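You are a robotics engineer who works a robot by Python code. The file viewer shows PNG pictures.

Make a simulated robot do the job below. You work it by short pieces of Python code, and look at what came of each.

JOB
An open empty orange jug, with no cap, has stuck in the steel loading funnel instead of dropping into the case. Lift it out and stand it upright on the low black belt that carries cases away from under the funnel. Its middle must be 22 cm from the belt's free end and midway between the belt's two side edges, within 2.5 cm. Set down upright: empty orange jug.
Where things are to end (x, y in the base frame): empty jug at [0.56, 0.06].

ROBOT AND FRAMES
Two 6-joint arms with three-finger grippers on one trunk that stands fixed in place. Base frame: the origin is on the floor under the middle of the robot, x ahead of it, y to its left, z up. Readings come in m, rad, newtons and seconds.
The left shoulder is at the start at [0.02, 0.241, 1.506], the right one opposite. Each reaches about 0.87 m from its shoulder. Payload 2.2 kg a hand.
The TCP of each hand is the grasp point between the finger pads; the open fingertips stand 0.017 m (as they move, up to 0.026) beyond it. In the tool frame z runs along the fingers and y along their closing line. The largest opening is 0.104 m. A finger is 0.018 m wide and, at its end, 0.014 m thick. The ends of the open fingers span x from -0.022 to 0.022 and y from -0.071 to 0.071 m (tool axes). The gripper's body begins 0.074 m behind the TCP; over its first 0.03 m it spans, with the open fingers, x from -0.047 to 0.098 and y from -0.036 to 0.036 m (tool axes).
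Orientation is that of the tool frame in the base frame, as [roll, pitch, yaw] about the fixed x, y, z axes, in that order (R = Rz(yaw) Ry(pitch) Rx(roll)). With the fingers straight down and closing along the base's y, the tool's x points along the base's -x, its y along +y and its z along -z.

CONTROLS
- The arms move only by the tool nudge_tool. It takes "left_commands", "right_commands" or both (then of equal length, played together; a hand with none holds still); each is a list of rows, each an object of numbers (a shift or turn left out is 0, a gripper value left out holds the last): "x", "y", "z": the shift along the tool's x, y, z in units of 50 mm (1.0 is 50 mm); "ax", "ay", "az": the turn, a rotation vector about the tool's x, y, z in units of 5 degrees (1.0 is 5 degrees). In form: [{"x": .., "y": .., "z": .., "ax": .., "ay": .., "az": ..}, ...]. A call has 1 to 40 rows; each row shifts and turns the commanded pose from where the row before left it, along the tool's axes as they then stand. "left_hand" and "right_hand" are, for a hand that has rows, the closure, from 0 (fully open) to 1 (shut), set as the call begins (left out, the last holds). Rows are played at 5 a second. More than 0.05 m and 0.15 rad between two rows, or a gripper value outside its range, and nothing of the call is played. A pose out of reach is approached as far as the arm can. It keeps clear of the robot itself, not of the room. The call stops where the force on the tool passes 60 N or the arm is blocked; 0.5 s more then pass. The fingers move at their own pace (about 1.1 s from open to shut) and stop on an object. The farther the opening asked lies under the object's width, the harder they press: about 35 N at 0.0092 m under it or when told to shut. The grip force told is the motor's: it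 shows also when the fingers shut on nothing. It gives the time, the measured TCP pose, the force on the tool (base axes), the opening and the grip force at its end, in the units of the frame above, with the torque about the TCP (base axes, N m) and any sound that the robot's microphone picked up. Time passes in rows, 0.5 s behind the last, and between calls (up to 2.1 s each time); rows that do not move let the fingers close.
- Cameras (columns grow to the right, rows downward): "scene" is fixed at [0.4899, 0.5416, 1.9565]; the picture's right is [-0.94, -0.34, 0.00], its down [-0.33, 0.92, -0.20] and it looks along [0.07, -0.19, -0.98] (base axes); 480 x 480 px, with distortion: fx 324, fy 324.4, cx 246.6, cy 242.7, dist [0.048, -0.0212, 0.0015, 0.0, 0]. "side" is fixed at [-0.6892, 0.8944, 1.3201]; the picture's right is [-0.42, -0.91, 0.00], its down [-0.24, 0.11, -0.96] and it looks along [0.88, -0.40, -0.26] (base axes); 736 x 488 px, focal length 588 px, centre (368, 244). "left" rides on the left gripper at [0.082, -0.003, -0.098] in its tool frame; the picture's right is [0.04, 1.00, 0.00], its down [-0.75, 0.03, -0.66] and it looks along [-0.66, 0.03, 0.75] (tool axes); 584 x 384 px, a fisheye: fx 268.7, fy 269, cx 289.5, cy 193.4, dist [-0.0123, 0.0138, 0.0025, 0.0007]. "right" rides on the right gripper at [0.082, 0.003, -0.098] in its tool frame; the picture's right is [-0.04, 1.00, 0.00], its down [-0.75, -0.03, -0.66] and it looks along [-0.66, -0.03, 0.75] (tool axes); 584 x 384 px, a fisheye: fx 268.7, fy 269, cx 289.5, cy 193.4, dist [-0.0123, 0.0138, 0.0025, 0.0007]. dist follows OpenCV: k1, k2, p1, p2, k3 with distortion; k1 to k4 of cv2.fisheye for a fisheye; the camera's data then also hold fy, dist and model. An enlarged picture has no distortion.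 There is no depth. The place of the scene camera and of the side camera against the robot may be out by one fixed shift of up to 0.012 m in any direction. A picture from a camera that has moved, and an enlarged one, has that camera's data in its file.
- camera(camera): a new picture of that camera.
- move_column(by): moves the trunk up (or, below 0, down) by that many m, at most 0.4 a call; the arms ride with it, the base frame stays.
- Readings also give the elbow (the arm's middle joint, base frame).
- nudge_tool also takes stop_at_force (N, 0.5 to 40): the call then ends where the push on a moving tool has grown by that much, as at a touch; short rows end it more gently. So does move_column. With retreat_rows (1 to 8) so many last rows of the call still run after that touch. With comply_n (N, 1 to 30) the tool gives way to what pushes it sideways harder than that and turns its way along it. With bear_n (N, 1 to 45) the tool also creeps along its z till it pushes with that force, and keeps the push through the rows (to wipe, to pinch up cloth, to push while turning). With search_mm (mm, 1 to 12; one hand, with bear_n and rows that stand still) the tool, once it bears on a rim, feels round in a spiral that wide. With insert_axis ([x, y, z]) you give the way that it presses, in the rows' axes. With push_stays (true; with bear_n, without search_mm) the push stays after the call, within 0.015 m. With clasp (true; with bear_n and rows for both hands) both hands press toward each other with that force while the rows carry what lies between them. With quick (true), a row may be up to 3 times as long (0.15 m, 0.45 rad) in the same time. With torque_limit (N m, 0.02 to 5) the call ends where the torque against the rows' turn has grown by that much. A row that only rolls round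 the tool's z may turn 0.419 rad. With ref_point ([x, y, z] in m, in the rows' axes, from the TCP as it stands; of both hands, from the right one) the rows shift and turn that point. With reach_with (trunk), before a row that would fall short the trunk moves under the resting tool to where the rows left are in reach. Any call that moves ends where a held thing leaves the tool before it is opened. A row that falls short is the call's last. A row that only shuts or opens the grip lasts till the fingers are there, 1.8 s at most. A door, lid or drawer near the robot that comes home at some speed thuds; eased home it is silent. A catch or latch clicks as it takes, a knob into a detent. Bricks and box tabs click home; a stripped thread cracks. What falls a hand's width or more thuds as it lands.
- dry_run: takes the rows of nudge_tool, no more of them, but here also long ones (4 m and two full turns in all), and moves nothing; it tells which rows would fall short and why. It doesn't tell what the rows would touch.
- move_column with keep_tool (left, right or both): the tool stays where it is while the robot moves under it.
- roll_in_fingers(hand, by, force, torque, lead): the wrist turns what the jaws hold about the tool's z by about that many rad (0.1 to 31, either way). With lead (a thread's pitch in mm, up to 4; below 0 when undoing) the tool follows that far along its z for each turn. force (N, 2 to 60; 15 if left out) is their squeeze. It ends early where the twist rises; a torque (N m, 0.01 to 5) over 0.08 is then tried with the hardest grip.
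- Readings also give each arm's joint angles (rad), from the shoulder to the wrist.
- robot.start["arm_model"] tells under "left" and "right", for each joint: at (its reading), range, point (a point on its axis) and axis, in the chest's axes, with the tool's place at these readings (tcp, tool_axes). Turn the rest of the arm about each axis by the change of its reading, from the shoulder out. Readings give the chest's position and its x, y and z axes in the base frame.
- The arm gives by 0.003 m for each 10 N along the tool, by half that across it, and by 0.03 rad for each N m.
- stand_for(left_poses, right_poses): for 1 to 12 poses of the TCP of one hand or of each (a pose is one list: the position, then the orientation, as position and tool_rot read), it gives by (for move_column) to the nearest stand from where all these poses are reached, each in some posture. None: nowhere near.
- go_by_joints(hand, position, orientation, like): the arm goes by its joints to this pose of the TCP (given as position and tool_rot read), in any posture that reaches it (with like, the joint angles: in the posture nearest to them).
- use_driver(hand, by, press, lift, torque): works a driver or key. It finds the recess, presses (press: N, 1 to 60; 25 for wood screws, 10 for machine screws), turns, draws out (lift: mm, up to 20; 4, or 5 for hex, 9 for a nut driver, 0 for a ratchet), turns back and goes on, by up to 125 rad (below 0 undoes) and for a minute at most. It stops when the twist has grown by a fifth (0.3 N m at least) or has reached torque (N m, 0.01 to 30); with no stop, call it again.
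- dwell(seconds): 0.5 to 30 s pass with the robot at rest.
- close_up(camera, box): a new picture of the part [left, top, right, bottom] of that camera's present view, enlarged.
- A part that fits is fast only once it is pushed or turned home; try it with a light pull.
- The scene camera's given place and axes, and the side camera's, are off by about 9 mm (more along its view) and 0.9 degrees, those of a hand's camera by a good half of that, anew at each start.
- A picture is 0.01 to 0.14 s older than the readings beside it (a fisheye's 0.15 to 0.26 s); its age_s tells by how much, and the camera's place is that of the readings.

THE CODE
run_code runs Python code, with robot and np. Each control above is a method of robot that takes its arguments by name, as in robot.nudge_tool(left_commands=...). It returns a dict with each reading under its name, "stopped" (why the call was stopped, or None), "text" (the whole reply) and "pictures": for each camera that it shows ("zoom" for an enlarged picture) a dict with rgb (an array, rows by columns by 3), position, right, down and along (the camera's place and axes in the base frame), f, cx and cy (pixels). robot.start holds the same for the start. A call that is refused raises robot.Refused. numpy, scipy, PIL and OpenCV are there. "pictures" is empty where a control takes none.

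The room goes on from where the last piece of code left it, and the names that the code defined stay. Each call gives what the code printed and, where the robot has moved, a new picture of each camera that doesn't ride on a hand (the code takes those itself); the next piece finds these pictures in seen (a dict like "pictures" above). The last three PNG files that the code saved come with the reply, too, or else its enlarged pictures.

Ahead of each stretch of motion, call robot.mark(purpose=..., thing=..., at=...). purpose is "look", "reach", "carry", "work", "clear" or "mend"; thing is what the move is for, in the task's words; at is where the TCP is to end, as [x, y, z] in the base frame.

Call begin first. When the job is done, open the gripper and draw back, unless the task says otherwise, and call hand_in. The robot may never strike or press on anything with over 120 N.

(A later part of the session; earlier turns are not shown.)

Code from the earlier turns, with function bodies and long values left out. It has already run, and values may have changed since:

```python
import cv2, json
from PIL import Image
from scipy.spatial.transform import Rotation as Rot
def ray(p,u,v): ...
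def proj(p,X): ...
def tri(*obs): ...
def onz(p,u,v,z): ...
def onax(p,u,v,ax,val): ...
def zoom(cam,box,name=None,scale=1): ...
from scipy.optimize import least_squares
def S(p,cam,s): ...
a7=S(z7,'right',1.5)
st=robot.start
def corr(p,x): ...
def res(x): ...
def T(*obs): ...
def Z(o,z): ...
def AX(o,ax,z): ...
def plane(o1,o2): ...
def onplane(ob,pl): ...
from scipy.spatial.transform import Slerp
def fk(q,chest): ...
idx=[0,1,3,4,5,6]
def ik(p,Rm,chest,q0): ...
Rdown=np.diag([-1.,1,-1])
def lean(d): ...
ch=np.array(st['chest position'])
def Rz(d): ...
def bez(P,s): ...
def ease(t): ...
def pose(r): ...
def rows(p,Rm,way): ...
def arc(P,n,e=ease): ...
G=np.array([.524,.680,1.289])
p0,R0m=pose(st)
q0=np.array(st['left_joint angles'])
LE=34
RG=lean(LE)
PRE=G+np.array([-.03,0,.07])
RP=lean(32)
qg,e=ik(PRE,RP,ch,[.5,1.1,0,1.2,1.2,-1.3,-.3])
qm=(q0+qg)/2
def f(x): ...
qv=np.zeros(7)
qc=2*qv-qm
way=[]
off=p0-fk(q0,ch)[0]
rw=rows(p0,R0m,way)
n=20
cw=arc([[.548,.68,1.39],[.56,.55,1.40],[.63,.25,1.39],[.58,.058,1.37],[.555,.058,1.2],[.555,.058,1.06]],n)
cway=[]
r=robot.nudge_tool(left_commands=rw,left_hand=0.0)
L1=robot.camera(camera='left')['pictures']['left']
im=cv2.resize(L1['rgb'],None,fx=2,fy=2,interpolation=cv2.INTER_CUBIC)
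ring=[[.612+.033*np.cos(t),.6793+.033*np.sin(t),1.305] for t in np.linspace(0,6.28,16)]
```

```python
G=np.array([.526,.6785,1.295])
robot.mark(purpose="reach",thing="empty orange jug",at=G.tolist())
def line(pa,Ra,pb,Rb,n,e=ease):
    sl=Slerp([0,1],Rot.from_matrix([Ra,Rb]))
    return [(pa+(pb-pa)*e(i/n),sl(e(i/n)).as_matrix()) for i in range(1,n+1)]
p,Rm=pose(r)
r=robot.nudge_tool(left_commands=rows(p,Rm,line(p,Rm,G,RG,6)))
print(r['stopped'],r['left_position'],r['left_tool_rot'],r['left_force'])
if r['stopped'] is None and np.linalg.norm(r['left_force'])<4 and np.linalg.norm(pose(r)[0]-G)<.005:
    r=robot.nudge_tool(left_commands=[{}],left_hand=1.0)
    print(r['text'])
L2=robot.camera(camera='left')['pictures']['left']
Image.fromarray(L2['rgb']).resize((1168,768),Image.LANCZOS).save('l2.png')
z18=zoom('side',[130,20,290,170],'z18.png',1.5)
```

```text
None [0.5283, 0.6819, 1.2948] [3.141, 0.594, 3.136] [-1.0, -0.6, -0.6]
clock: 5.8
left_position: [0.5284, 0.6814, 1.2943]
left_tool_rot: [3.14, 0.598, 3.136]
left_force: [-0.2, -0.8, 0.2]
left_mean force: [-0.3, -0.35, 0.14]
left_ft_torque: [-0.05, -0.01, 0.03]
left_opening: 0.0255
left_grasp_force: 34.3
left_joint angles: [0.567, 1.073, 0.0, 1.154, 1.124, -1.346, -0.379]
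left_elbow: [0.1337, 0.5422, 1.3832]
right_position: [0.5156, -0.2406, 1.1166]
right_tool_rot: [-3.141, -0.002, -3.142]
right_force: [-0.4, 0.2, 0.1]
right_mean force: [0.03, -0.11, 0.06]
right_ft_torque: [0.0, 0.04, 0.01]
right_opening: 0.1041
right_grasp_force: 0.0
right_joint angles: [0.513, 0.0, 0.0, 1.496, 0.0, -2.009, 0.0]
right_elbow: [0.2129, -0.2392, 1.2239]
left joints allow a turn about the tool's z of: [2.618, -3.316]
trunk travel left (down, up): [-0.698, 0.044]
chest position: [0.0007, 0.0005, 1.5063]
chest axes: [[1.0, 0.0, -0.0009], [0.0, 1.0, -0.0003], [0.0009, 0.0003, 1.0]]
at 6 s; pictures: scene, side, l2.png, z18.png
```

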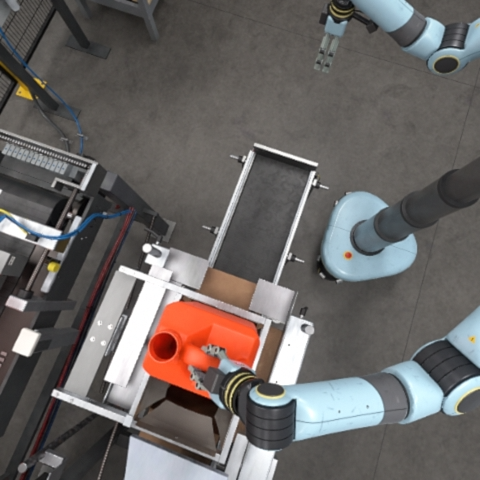

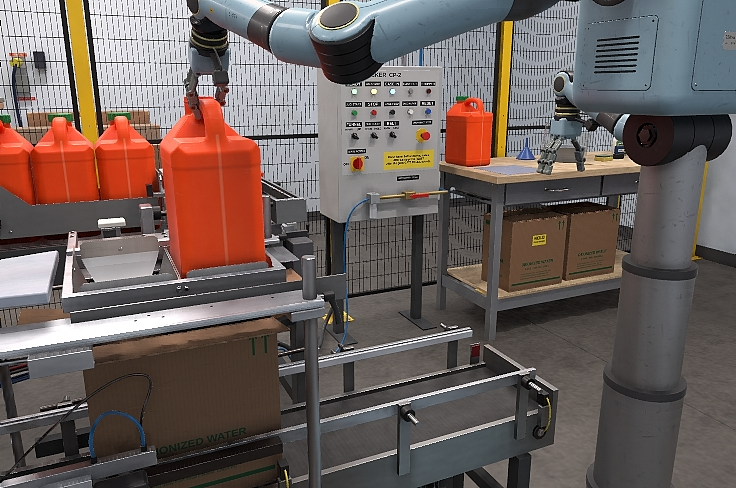

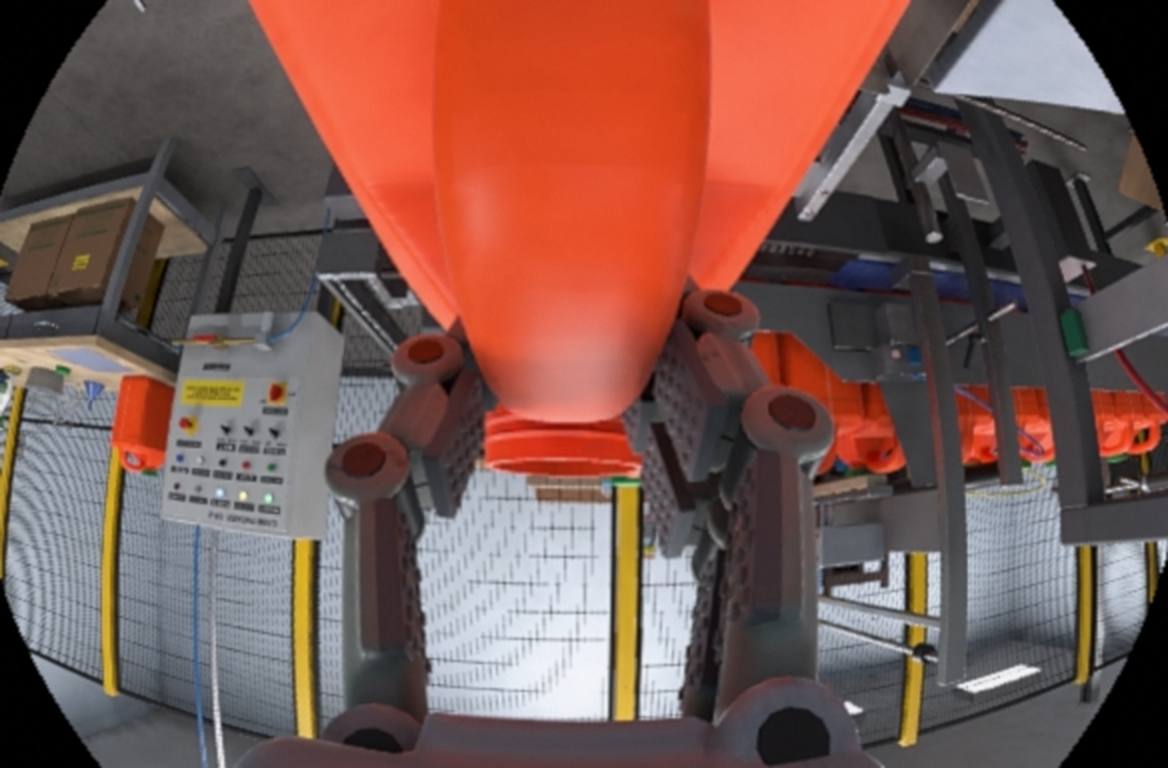

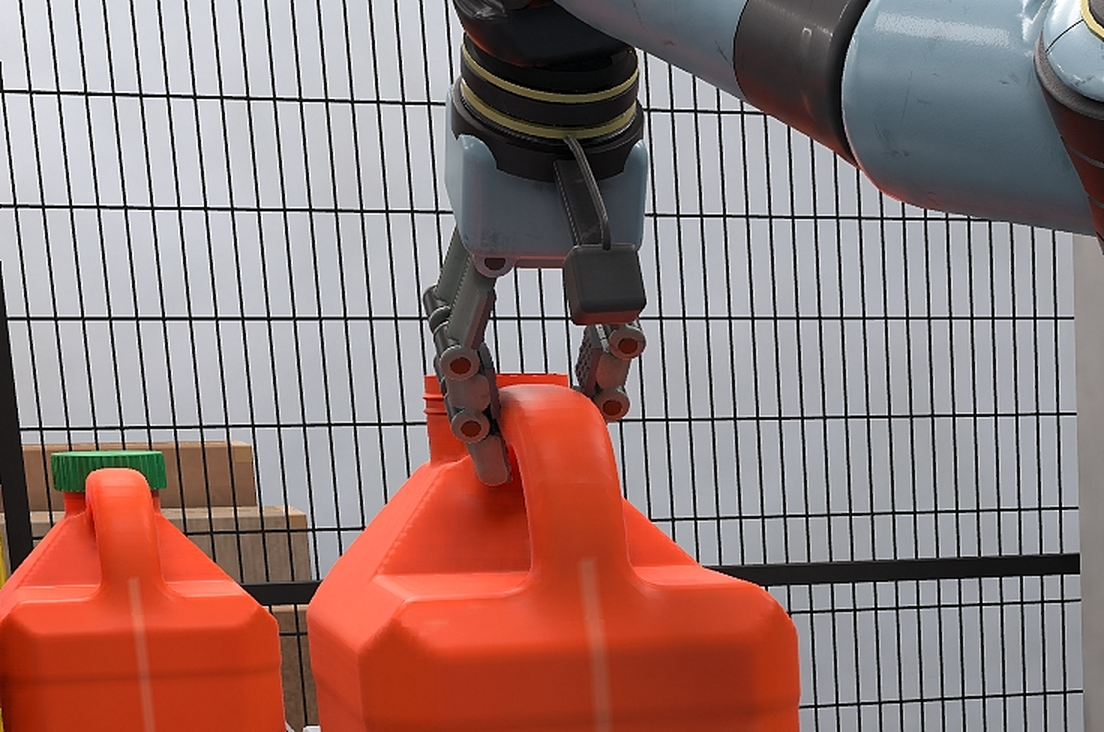

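```python
pg,Rg=pose(r)
UP=pg+[0,0,.10]
robot.mark(purpose="carry",thing="empty orange jug",at=UP.tolist())
r=robot.nudge_tool(left_commands=rows(pg,Rg,line(pg,Rg,UP,Rg,9)))
print(r['text'])
L3=robot.camera(camera='left')['pictures']['left']
Image.fromarray(L3['rgb']).resize((1168,768),Image.LANCZOS).save('l3.png')
z19=zoom('side',[110,20,330,310],'z19.png',2)
```

```text
clock: 7.9
left_position: [0.5271, 0.6809, 1.395]
left_tool_rot: [3.139, 0.595, 3.134]
left_force: [-0.5, -0.5, -3.2]
left_ft_torque: [0.04, 0.08, -0.02]
left_opening: 0.0252
left_grasp_force: 34.6
left_joint angles: [0.843, 1.059, 0.0, 1.143, 1.009, -1.597, -0.377]
left_elbow: [0.1657, 0.541, 1.4148]
right_position: [0.5157, -0.2403, 1.1166]
right_tool_rot: [-3.139, -0.002, -3.142]
right_force: [1.2, 0.3, 0.5]
right_ft_torque: [0.0, -0.02, 0.02]
right_opening: 0.1041
right_grasp_force: 0.1
right_joint angles: [0.513, 0.0, 0.0, 1.496, 0.0, -2.009, 0.0]
right_elbow: [0.2129, -0.2392, 1.2239]
left joints allow a turn about the tool's z of: [2.618, -3.316]
trunk travel left (down, up): [-0.698, 0.044]
chest position: [0.0009, 0.0009, 1.5063]
chest axes: [[1.0, 0.0, -0.0011], [0.0, 1.0, -0.0006], [0.0011, 0.0006, 1.0]]
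heard: thud, thud
at 8 s; pictures: scene, side, l3.png, z19.png
```

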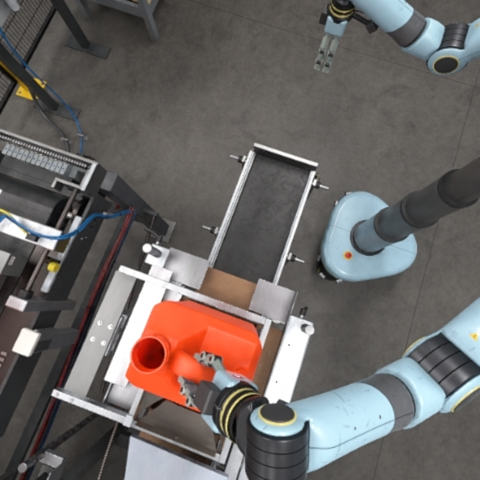

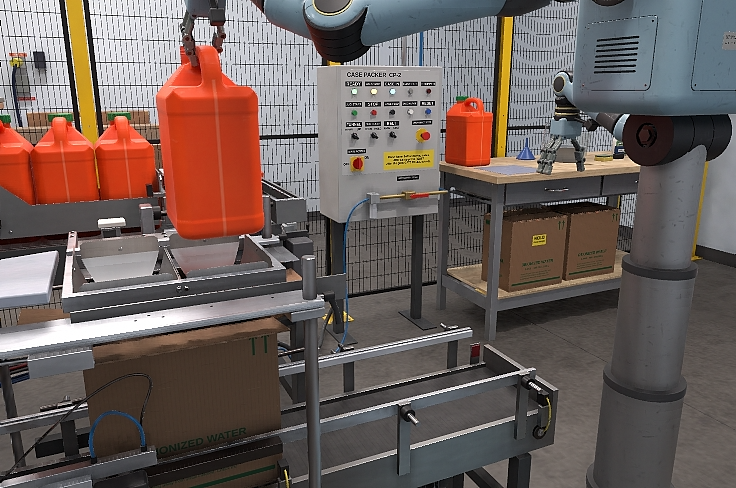

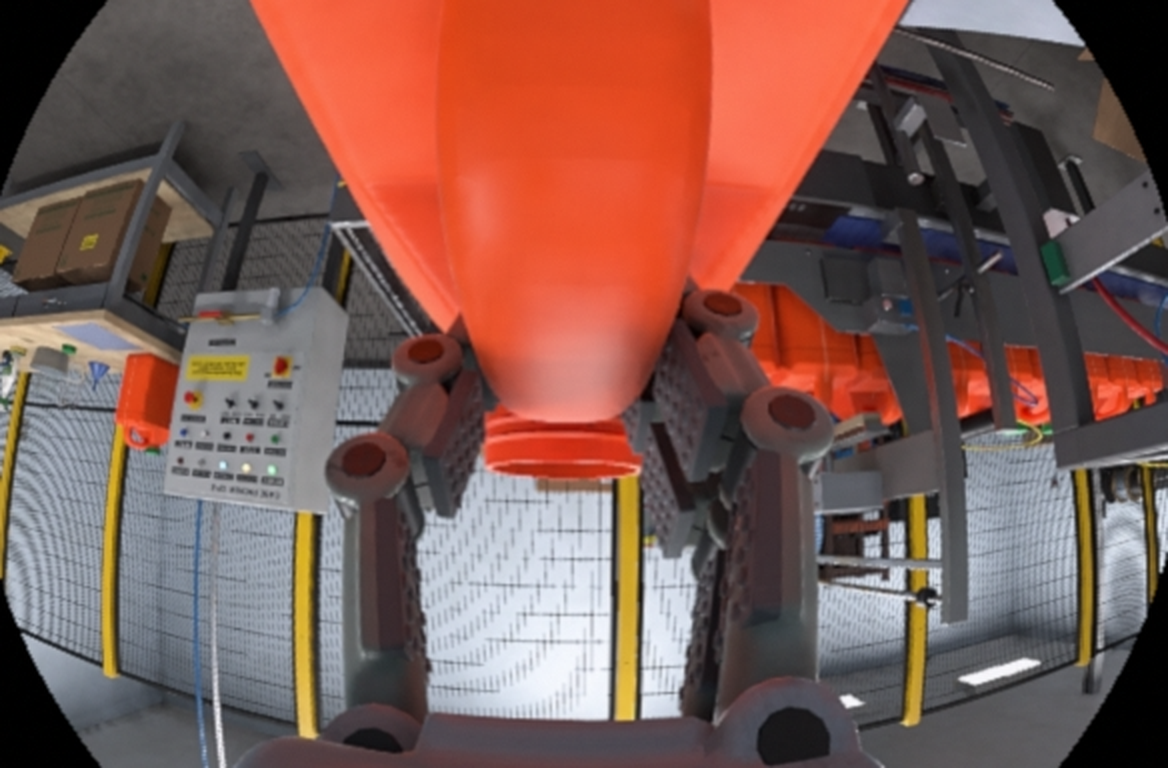

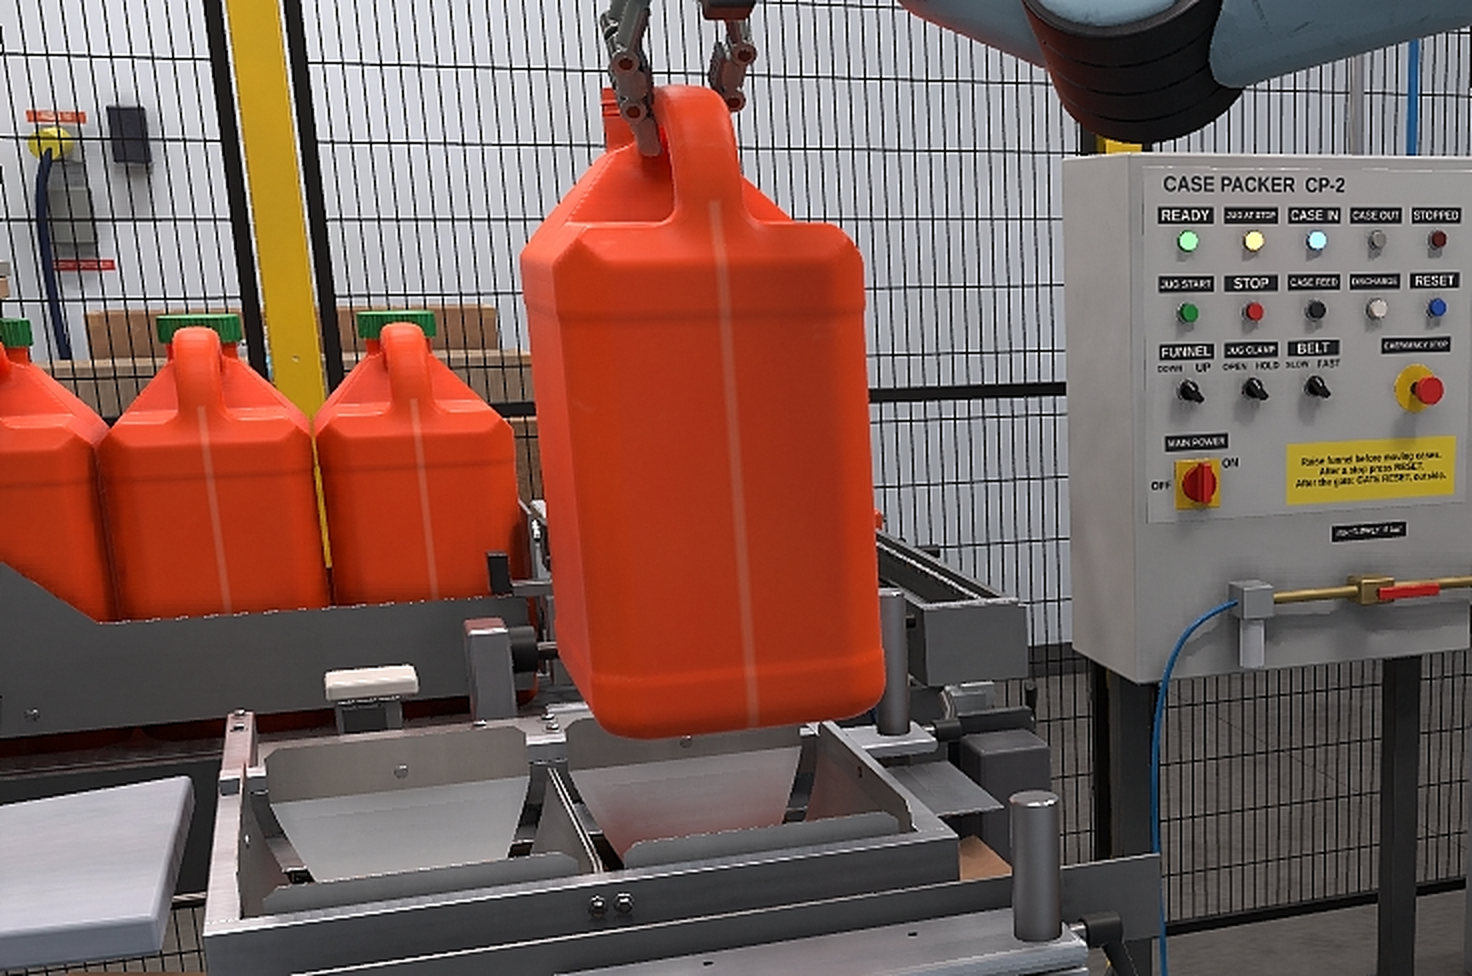

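```python
a19=S(z19,'side',2)
print('bottom',AX(a19(752,729),0,.437),'seam top',AX(a19(714,200),0,.438))
ims=[]
for c in('scene','side'):
    A=cv2.GaussianBlur(robot.start['pictures'][c]['rgb'].astype(float),(5,5),0);B=cv2.GaussianBlur(seen[c]['rgb'].astype(float),(5,5),0)
    ims.append(np.clip(np.abs(A-B).max(2)*4,0,255).astype(np.uint8)[:480])
Image.fromarray(np.hstack(ims)).save('diff.png')
z20=zoom('side',[55,215,295,325],'z20.png',2)
p,Rm=pose(r)
offc=np.array([.550,.679,0])-np.r_[pg[:2],0]   # jug middle from TCP
c0=p+offc;n=22
cw=arc([c0,[.56,.55,1.405],[.63,.25,1.39],[.58,.058,1.37],[.555,.058,1.2],[.555,.058,1.04]],n)
cway=[]
for i,c in enumerate(cw):
    s=ease((i+1)/n);yaw=-90*ease((s-.2)/.8);cway.append((c-Rz(yaw)@offc,Rz(yaw)@Rg))
crw=rows(p,Rm,cway)
print([round(.05*float(np.linalg.norm([x['x'],x['y'],x['z']])),3) for x in crw],[round(5*float(np.linalg.norm([x['ax'],x['ay'],x['az']])),1) for x in crw])
print(np.array(cw).round(3)[::2])
```

```text
bottom [0.437  0.6776 1.0424] seam top [0.438  0.6786 1.3382]
[0.005, 0.015, 0.023, 0.031, 0.037, 0.043, 0.048, 0.051, 0.052, 0.054, 0.054, 0.054, 0.054, 0.053, 0.051, 0.047, 0.043, 0.037, 0.031, 0.023, 0.015, 0.005] [0.2, 0.0, 0.0, 0.0, 0.0, 0.0, 0.6, 3.3, 6.0, 8.4, 10.2, 11.1, 11.3, 10.6, 9.2, 7.4, 5.4, 3.5, 1.9, 0.8, 0.2, 0.0]
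[[0.549 0.673 1.395]
 [0.554 0.636 1.397]
 [0.563 0.568 1.397]
 [0.574 0.478 1.394]
 [0.584 0.372 1.384]
 [0.588 0.261 1.362]
 [0.583 0.157 1.316]
 [0.57  0.088 1.238]
 [0.56  0.063 1.151]
 [0.556 0.058 1.083]
 [0.555 0.058 1.045]]
at 8 s; pictures: diff.png, z20.png
```

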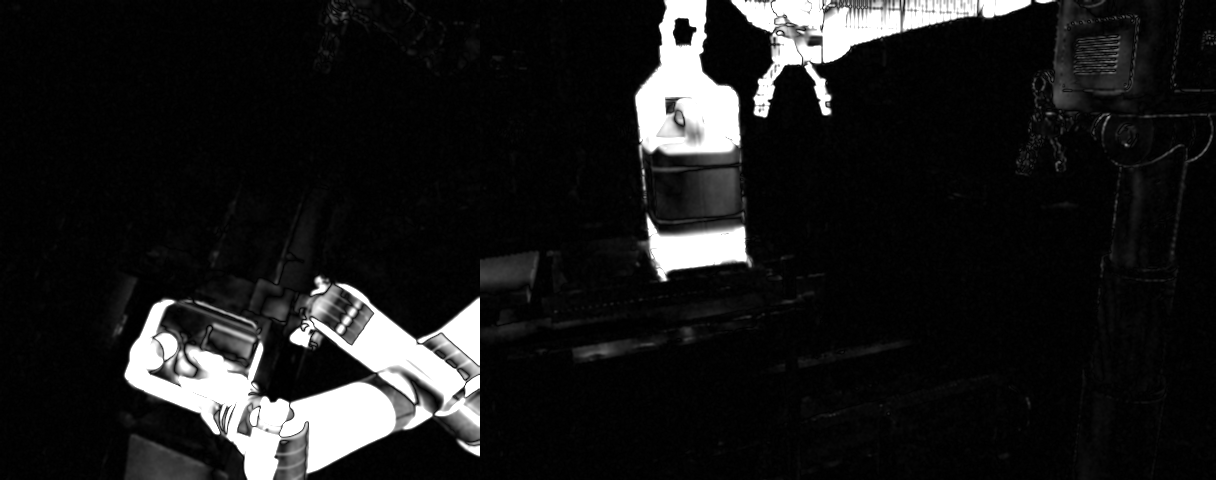

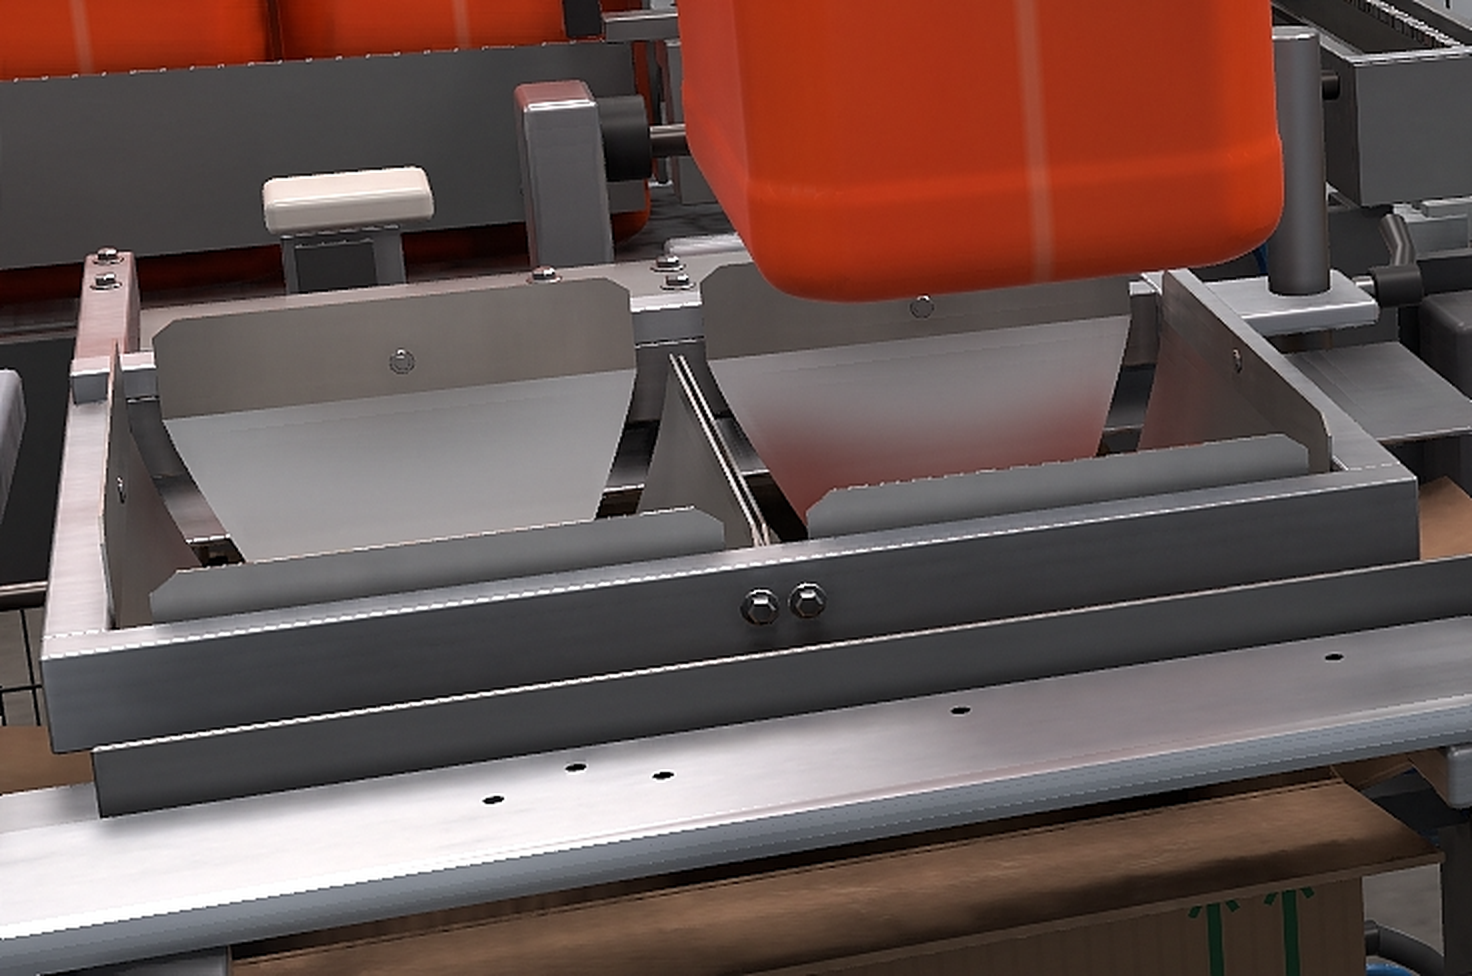

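```python
n=27
cw=arc([c0,[.56,.55,1.40],[.63,.25,1.38],[.58,.058,1.35],[.555,.058,1.19],[.555,.058,1.04]],n)
cway=[]
for i,c in enumerate(cw):
    yaw=-90*ease(((i+1)/n-.28)/.67);cway.append((c-Rz(yaw)@offc,Rz(yaw)@Rg))
crw=rows(p,Rm,cway)
print(max(.05*float(np.linalg.norm([x['x'],x['y'],x['z']])) for x in crw),max(5*float(np.linalg.norm([x['ax'],x['ay'],x['az']])) for x in crw))
d=robot.dry_run(left_commands=crw)['text'];print(d)
if 'every row is in reach' in d:
    robot.mark(purpose="carry",thing="empty orange jug",at=[float(cway[-1][0][0]),float(cway[-1][0][1]),0.815])
    r=robot.nudge_tool(left_commands=crw)
    print(r['text'])
    z21=zoom('side',[300,150,570,470],'z21.png',2)
    z22=zoom('scene',[190,120,360,300],'z22.png',2)
    z23=zoom('right',[300,0,560,170],'z23.png',1.5)
```

```text
0.044309151845522574 7.454079437996253
every row is in reach
clock: 13.6
left_position: [0.5587, 0.0772, 1.0401]
left_tool_rot: [3.132, 0.598, 1.565]
left_force: [0.0, 0.3, -3.6]
left_ft_torque: [0.09, -0.01, -0.03]
left_opening: 0.0252
left_grasp_force: 34.5
left_joint angles: [0.611, -0.08, 0.0, 0.97, 0.532, -1.55, -1.532]
left_elbow: [0.2422, 0.2132, 1.2428]
right_position: [0.516, -0.2409, 1.1163]
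right_tool_rot: [-3.141, -0.002, -3.142]
right_force: [-0.9, 0.5, 0.2]
right_ft_torque: [-0.01, 0.0, 0.01]
right_opening: 0.1041
right_grasp_force: 0.0
right_joint angles: [0.513, 0.0, 0.0, 1.496, 0.0, -2.009, 0.0]
right_elbow: [0.2129, -0.2392, 1.2239]
left joints allow a turn about the tool's z of: [1.396, -4.538]
trunk travel left (down, up): [-0.698, 0.044]
chest position: [0.0012, 0.0005, 1.5059]
chest axes: [[1.0, 0.0, -0.0013], [0.0, 1.0, 0.0], [0.0013, 0.0, 1.0]]
at 14 s; pictures: scene, side, z21.png, z22.png, z23.png
```

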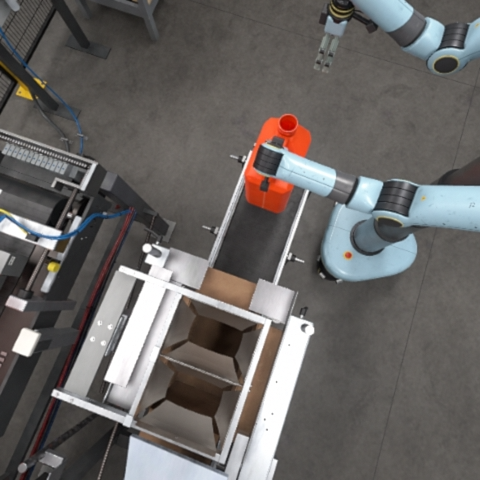

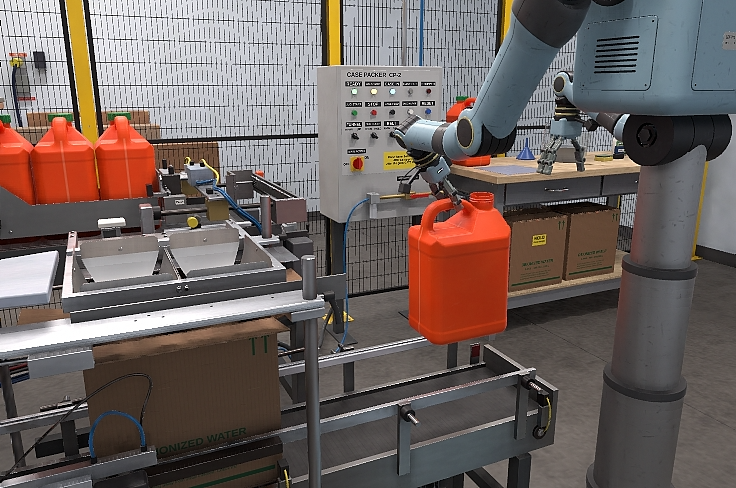

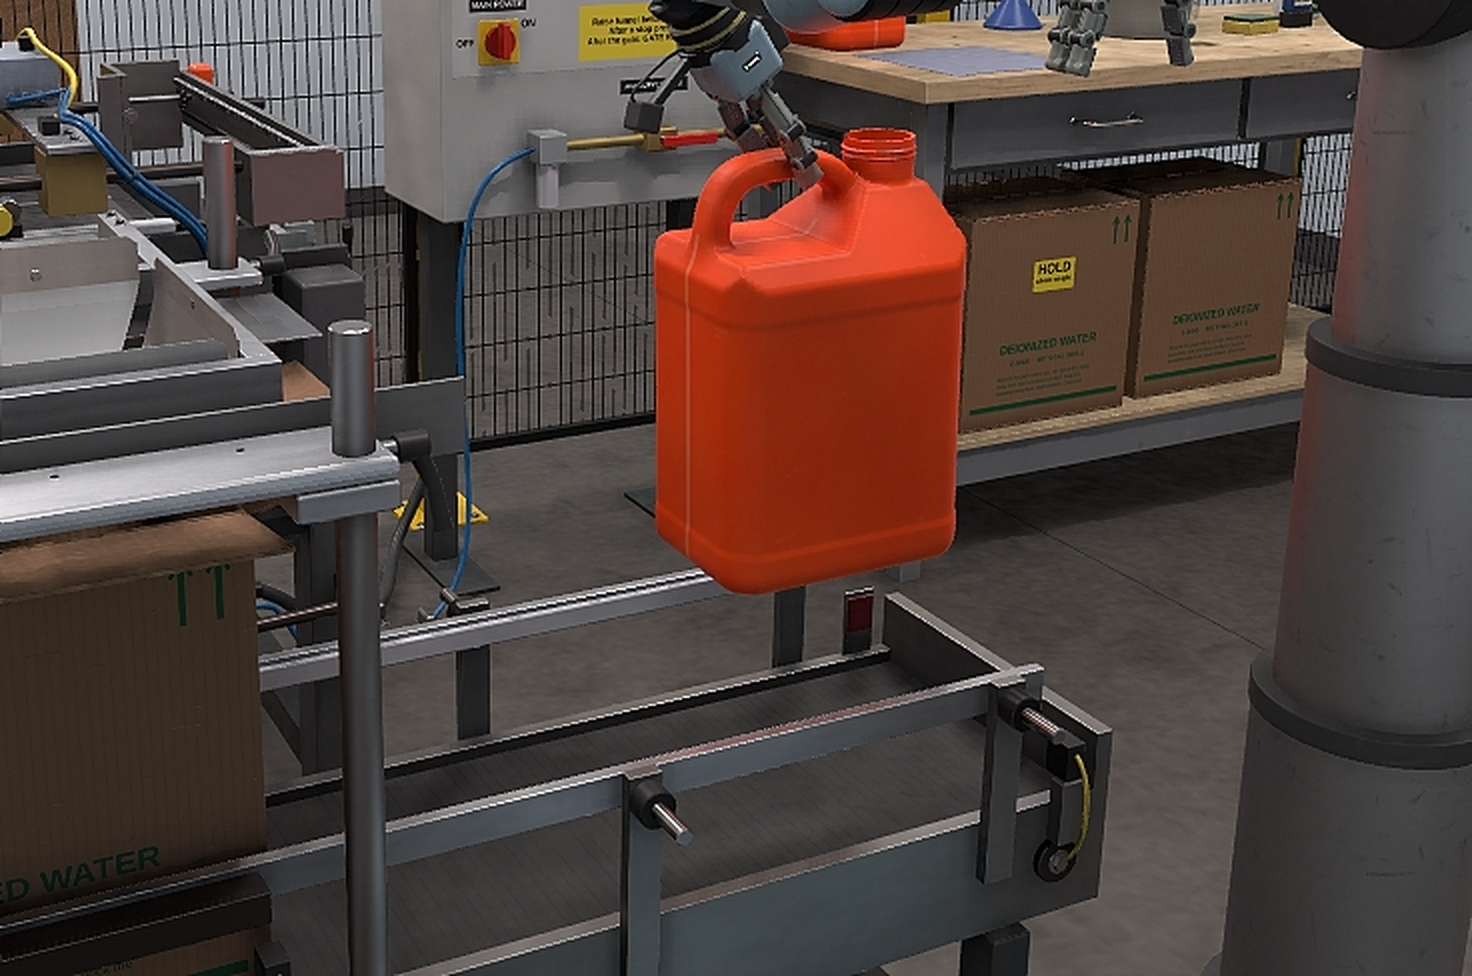

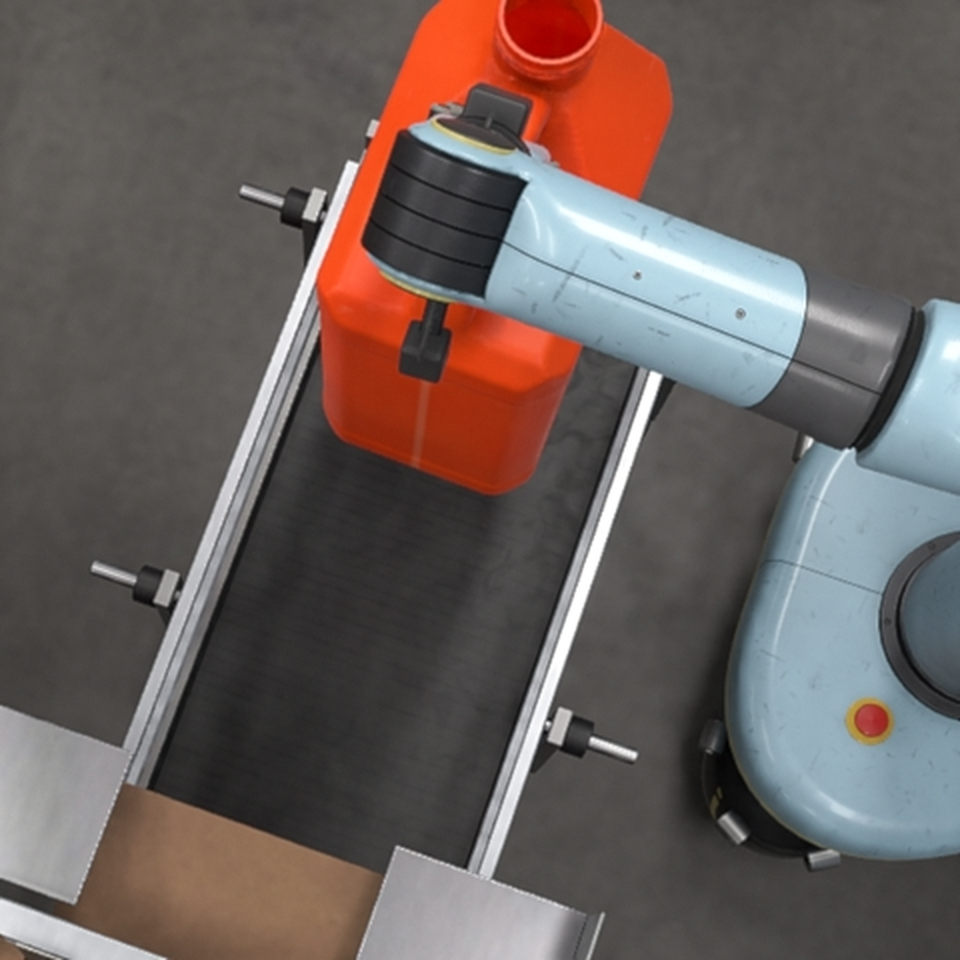

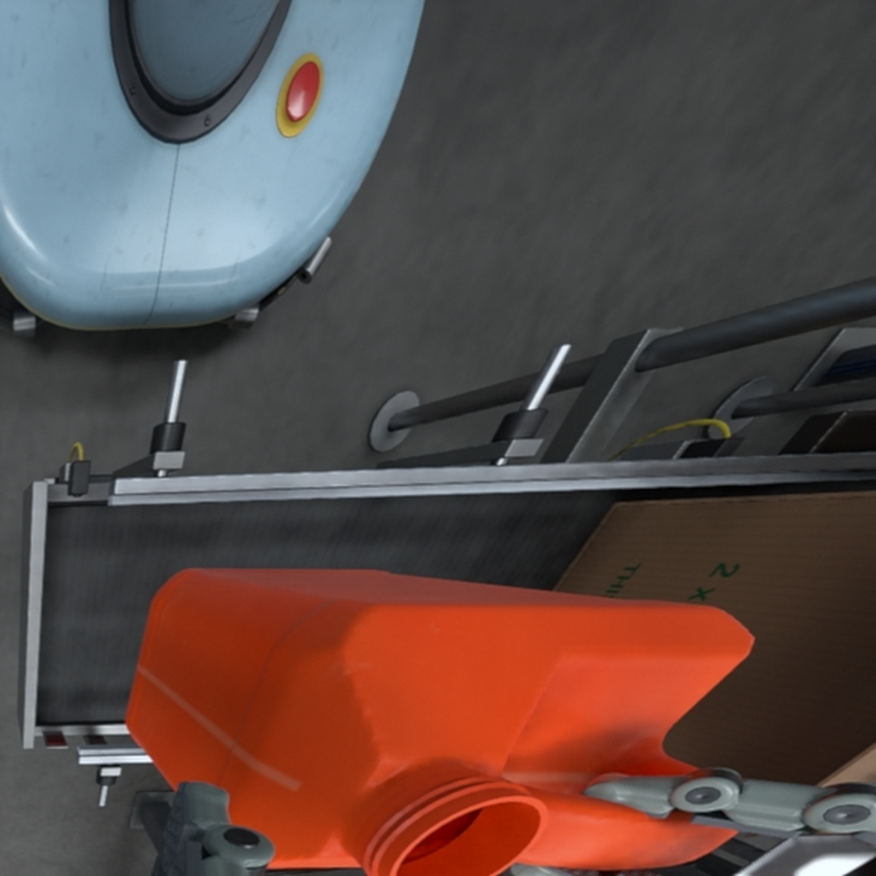

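```python
a21=S(z21,'side',2);a22=S(z22,'scene',2);a23=S(z23,'right',1.5)
print('neck',T(a21(880,134),a22(550,18)),'rear seam bottom',T(a21(688,555),a22(418,465)))
print('front seam',AX(a23(141,669),0,.558),AX(a23(298,786),0,.558))
pl=plane(a21(270,808),a21(888,661))
print('far belt edge',[onplane(a22(*q),pl) for q in [(157,790),(305,390)]])
print('case bottom corners at y=.59', [AX(a23(613,503),1,y) for y in (.58,.59,.60)])
print('case near vertical edge', [onplane(a23(*q),plane(a21(255,565),a21(266,850))) for q in [(613,503),(870,492)]])
print('belt end',[Z(a7(*q),.46) for q in [(47,520),(38,715)]], 'plate inner top',[Z(a7(*q),.5336) for q in [(47,484),(34,746)]])
```

```text
neck (array([ 0.5512, -0.0099,  1.0556]), [0.0002, 0.0002]) rear seam bottom (array([0.5577, 0.163 , 0.6997]), [0.0019, 0.0019])
front seam [ 0.558  -0.0623  0.689 ] [ 0.558  -0.0476  0.9771]
far belt edge [array([0.6884, 0.4443, 0.4707]), array([0.6905, 0.059 , 0.47  ])]
case bottom corners at y=.59 [array([0.4308, 0.58  , 0.4725]), array([0.4308, 0.59  , 0.4634]), array([0.4308, 0.6   , 0.4544])]
case near vertical edge [array([0.4308, 0.5857, 0.4673]), array([0.4309, 0.5842, 0.6777])]
belt end [array([ 0.4263, -0.1509,  0.46  ]), array([ 0.6811, -0.149 ,  0.46  ])] plate inner top [array([ 0.3955, -0.1613,  0.5336]), array([ 0.7066, -0.1613,  0.5336])]
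at 14 s; pictures: none, as the robot has not moved
```

```python
robot.mark(purpose="carry",thing="empty orange jug",at=[.559,.083,.822])
r=robot.move_column(by=-0.19)
print(r['stopped'],r['left_position'],r['left_tool_rot'],r['left_force'])
if r['stopped'] is None and r['left_force'][2]<-1:
    p,Rm=pose(r);Rf=Rz(-90)@Rg
    zs=np.arange(p[2]-.005,.803,-.005)
    way=[]
    for i,z in enumerate(zs):
        s=min(1,(i+1)/3)
        way.append((np.r_[p[:2]+(np.array([.559,.083])-p[:2])*s,z],Slerp([0,1],Rot.from_matrix([Rm,Rf]))(s).as_matrix()))
    r=robot.nudge_tool(left_commands=rows(p,Rm,way),stop_at_force=3.0)
    print(r['text'])
z24=zoom('side',[330,230,570,470],'z24.png',2)
z25=zoom('scene',[190,120,360,300],'z25.png',2)
```

```text
None [0.5594, 0.0779, 0.8523] [3.132, 0.598, 1.565] [0.5, -1.0, -3.6]
clock: 18.5
left_position: [0.5589, 0.0828, 0.8255]
left_tool_rot: [-3.14, 0.599, 1.562]
left_force: [-0.1, -0.3, -3.8]
left_ft_torque: [0.08, -0.02, -0.03]
left_opening: 0.025
left_grasp_force: 34.8
left_joint angles: [0.632, -0.07, 0.0, 0.885, 0.543, -1.496, -1.583]
left_elbow: [0.2482, 0.2174, 1.0536]
right_position: [0.515, -0.2423, 0.9222]
right_tool_rot: [-3.141, -0.002, -3.142]
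right_force: [0.0, -0.2, 0.2]
right_ft_torque: [0.01, -0.01, 0.01]
right_opening: 0.1041
right_grasp_force: 0.0
right_joint angles: [0.515, 0.0, 0.0, 1.511, 0.0, -2.009, 0.0]
right_elbow: [0.2163, -0.2417, 1.0285]
left joints allow a turn about the tool's z of: [1.396, -4.538]
trunk travel left (down, up): [-0.508, 0.234]
chest position: [0.0057, 0.0004, 1.3158]
chest axes: [[0.9998, 0.0001, -0.0183], [-0.0001, 1.0, 0.0001], [0.0183, -0.0001, 0.9998]]
stopped in row 7 (left hand): the force on the tool changed by as much as was asked; the commanded pose now lies on the row's line, as far along as the tool got
at 19 s; pictures: scene, side, z24.png, z25.png
```

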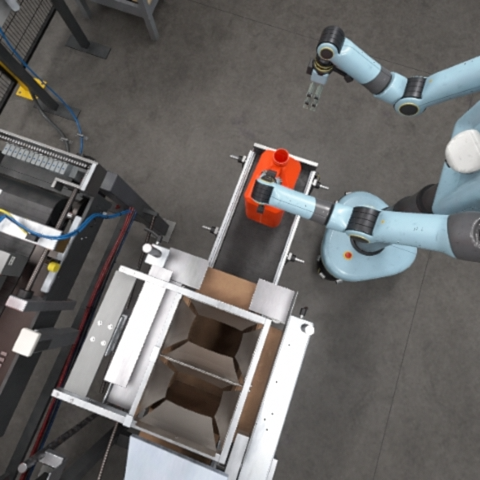

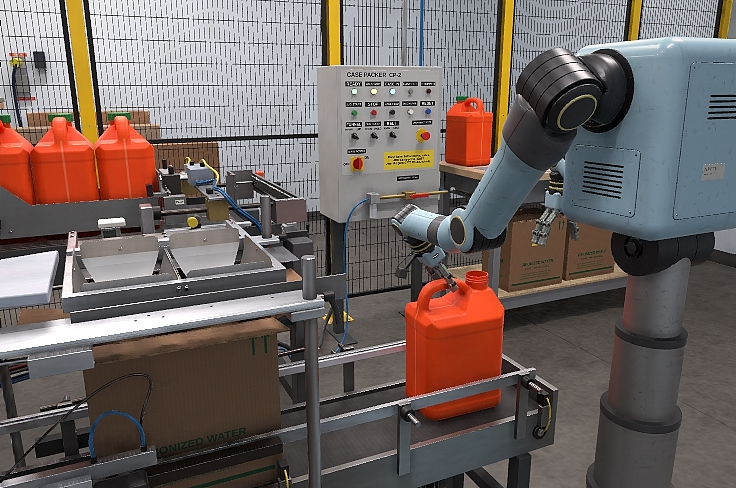

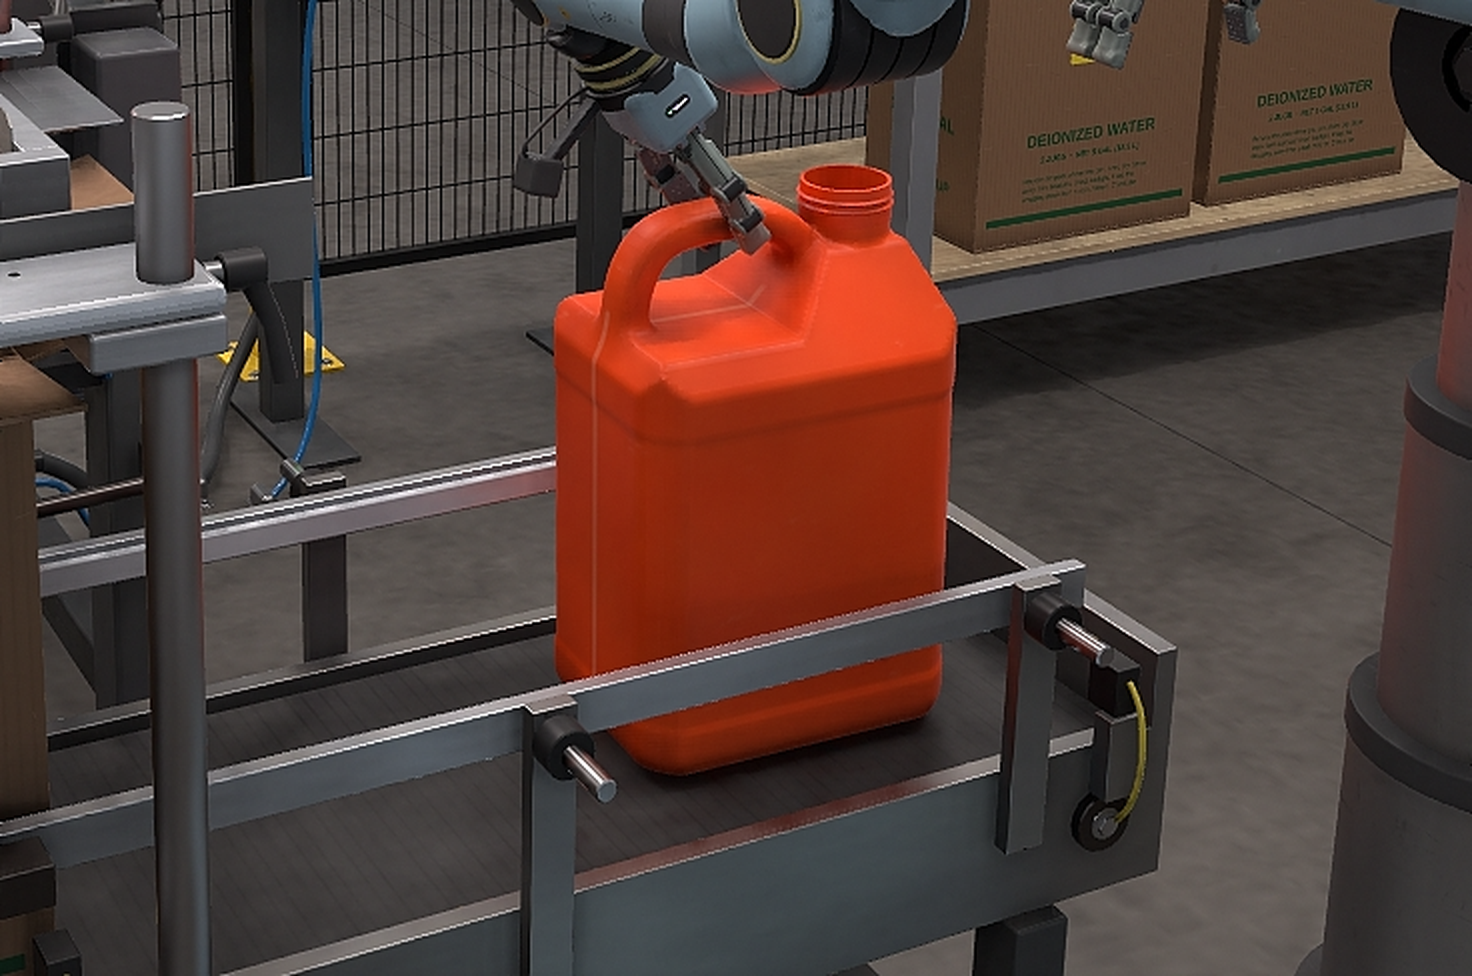

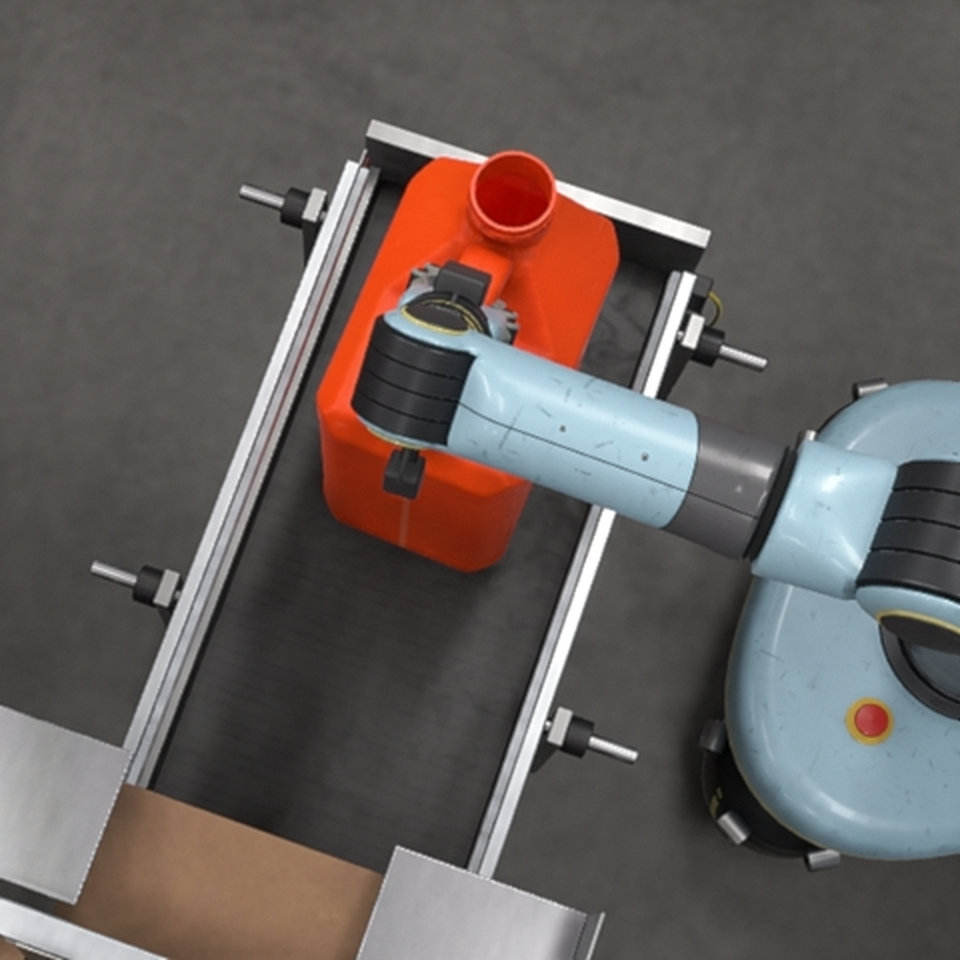

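```python
a24=S(z24,'side',2);a25=S(z25,'scene',2)
print('neck',T(a24(846,178),a25(513,192)))
p,Rm=pose(r)
r=robot.nudge_tool(left_commands=rows(p,Rm,[(p+[0,0,-.0025],Rm)]))
print(r['stopped'],r['left_position'],r['left_tool_rot'],r['left_force'],r['left_ft_torque'])
```

```text
neck (array([ 0.5509, -0.0059,  0.8391]), [0.0002, 0.0002])
None [0.5576, 0.0828, 0.8237] [3.141, 0.6, 1.56] [-0.4, -1.9, 0.4] [0.01, -0.03, -0.03]
at 19 s; pictures: scene, side
```

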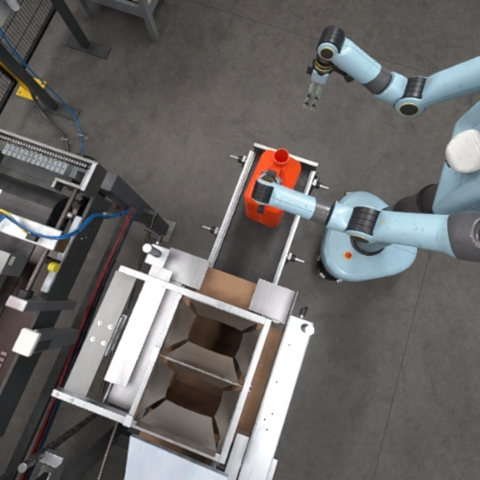

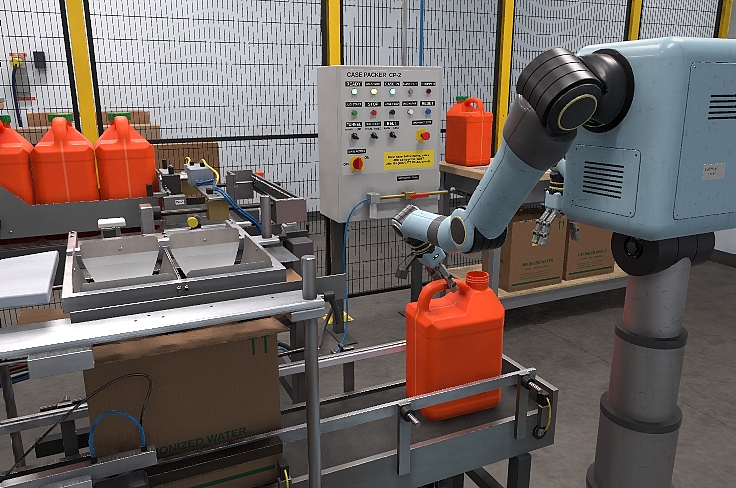

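```python
p,Rm=pose(r);END=p+[0,.06,.15]
back=rows(p,Rm,line(p,Rm,END,Rm,8))
d=robot.dry_run(left_commands=back)['text'];print(d)
robot.mark(purpose="clear",thing="empty orange jug",at=END.tolist())
r=robot.nudge_tool(left_commands=[{}],left_hand=0.0)
print(r['stopped'],r['left_opening'],r['left_force'])
if r['left_opening']>.09 and 'every row is in reach' in d:
    r=robot.nudge_tool(left_commands=back);print(r['text'])
z26=zoom('side',[330,230,570,470],'z26.png',2)
z27=zoom('scene',[190,120,360,300],'z27.png',2)
L4=robot.camera(camera='left')['pictures']['left']
Image.fromarray(L4['rgb']).resize((1168,768),Image.LANCZOS).save('l4.png')
```

```text
every row is in reach
None 0.1038 [0.0, -0.4, -0.2]
clock: 22.4
left_position: [0.5571, 0.1414, 0.9726]
left_tool_rot: [-3.14, 0.6, 1.56]
left_force: [0.5, -1.1, 0.2]
left_ft_torque: [0.0, -0.03, 0.03]
left_opening: 0.1038
left_grasp_force: 0.0
left_joint angles: [0.658, 0.045, 0.0, 1.311, 0.677, -1.895, -1.367]
left_elbow: [0.2544, 0.2581, 1.0588]
right_position: [0.5149, -0.2424, 0.9222]
right_tool_rot: [-3.141, -0.002, -3.142]
right_force: [-0.5, -0.7, 0.2]
right_ft_torque: [-0.03, 0.03, 0.04]
right_opening: 0.1041
right_grasp_force: 0.2
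right_joint angles: [0.515, 0.0, 0.0, 1.511, 0.0, -2.007, 0.0]
right_elbow: [0.2163, -0.2417, 1.0285]
left joints allow a turn about the tool's z of: [1.571, -4.363]
trunk travel left (down, up): [-0.508, 0.234]
chest position: [0.0056, 0.0004, 1.3159]
chest axes: [[0.9998, 0.0, -0.0183], [0.0, 1.0, 0.0], [0.0183, 0.0, 0.9998]]
at 22 s; pictures: scene, side, z26.png, z27.png, l4.png
```

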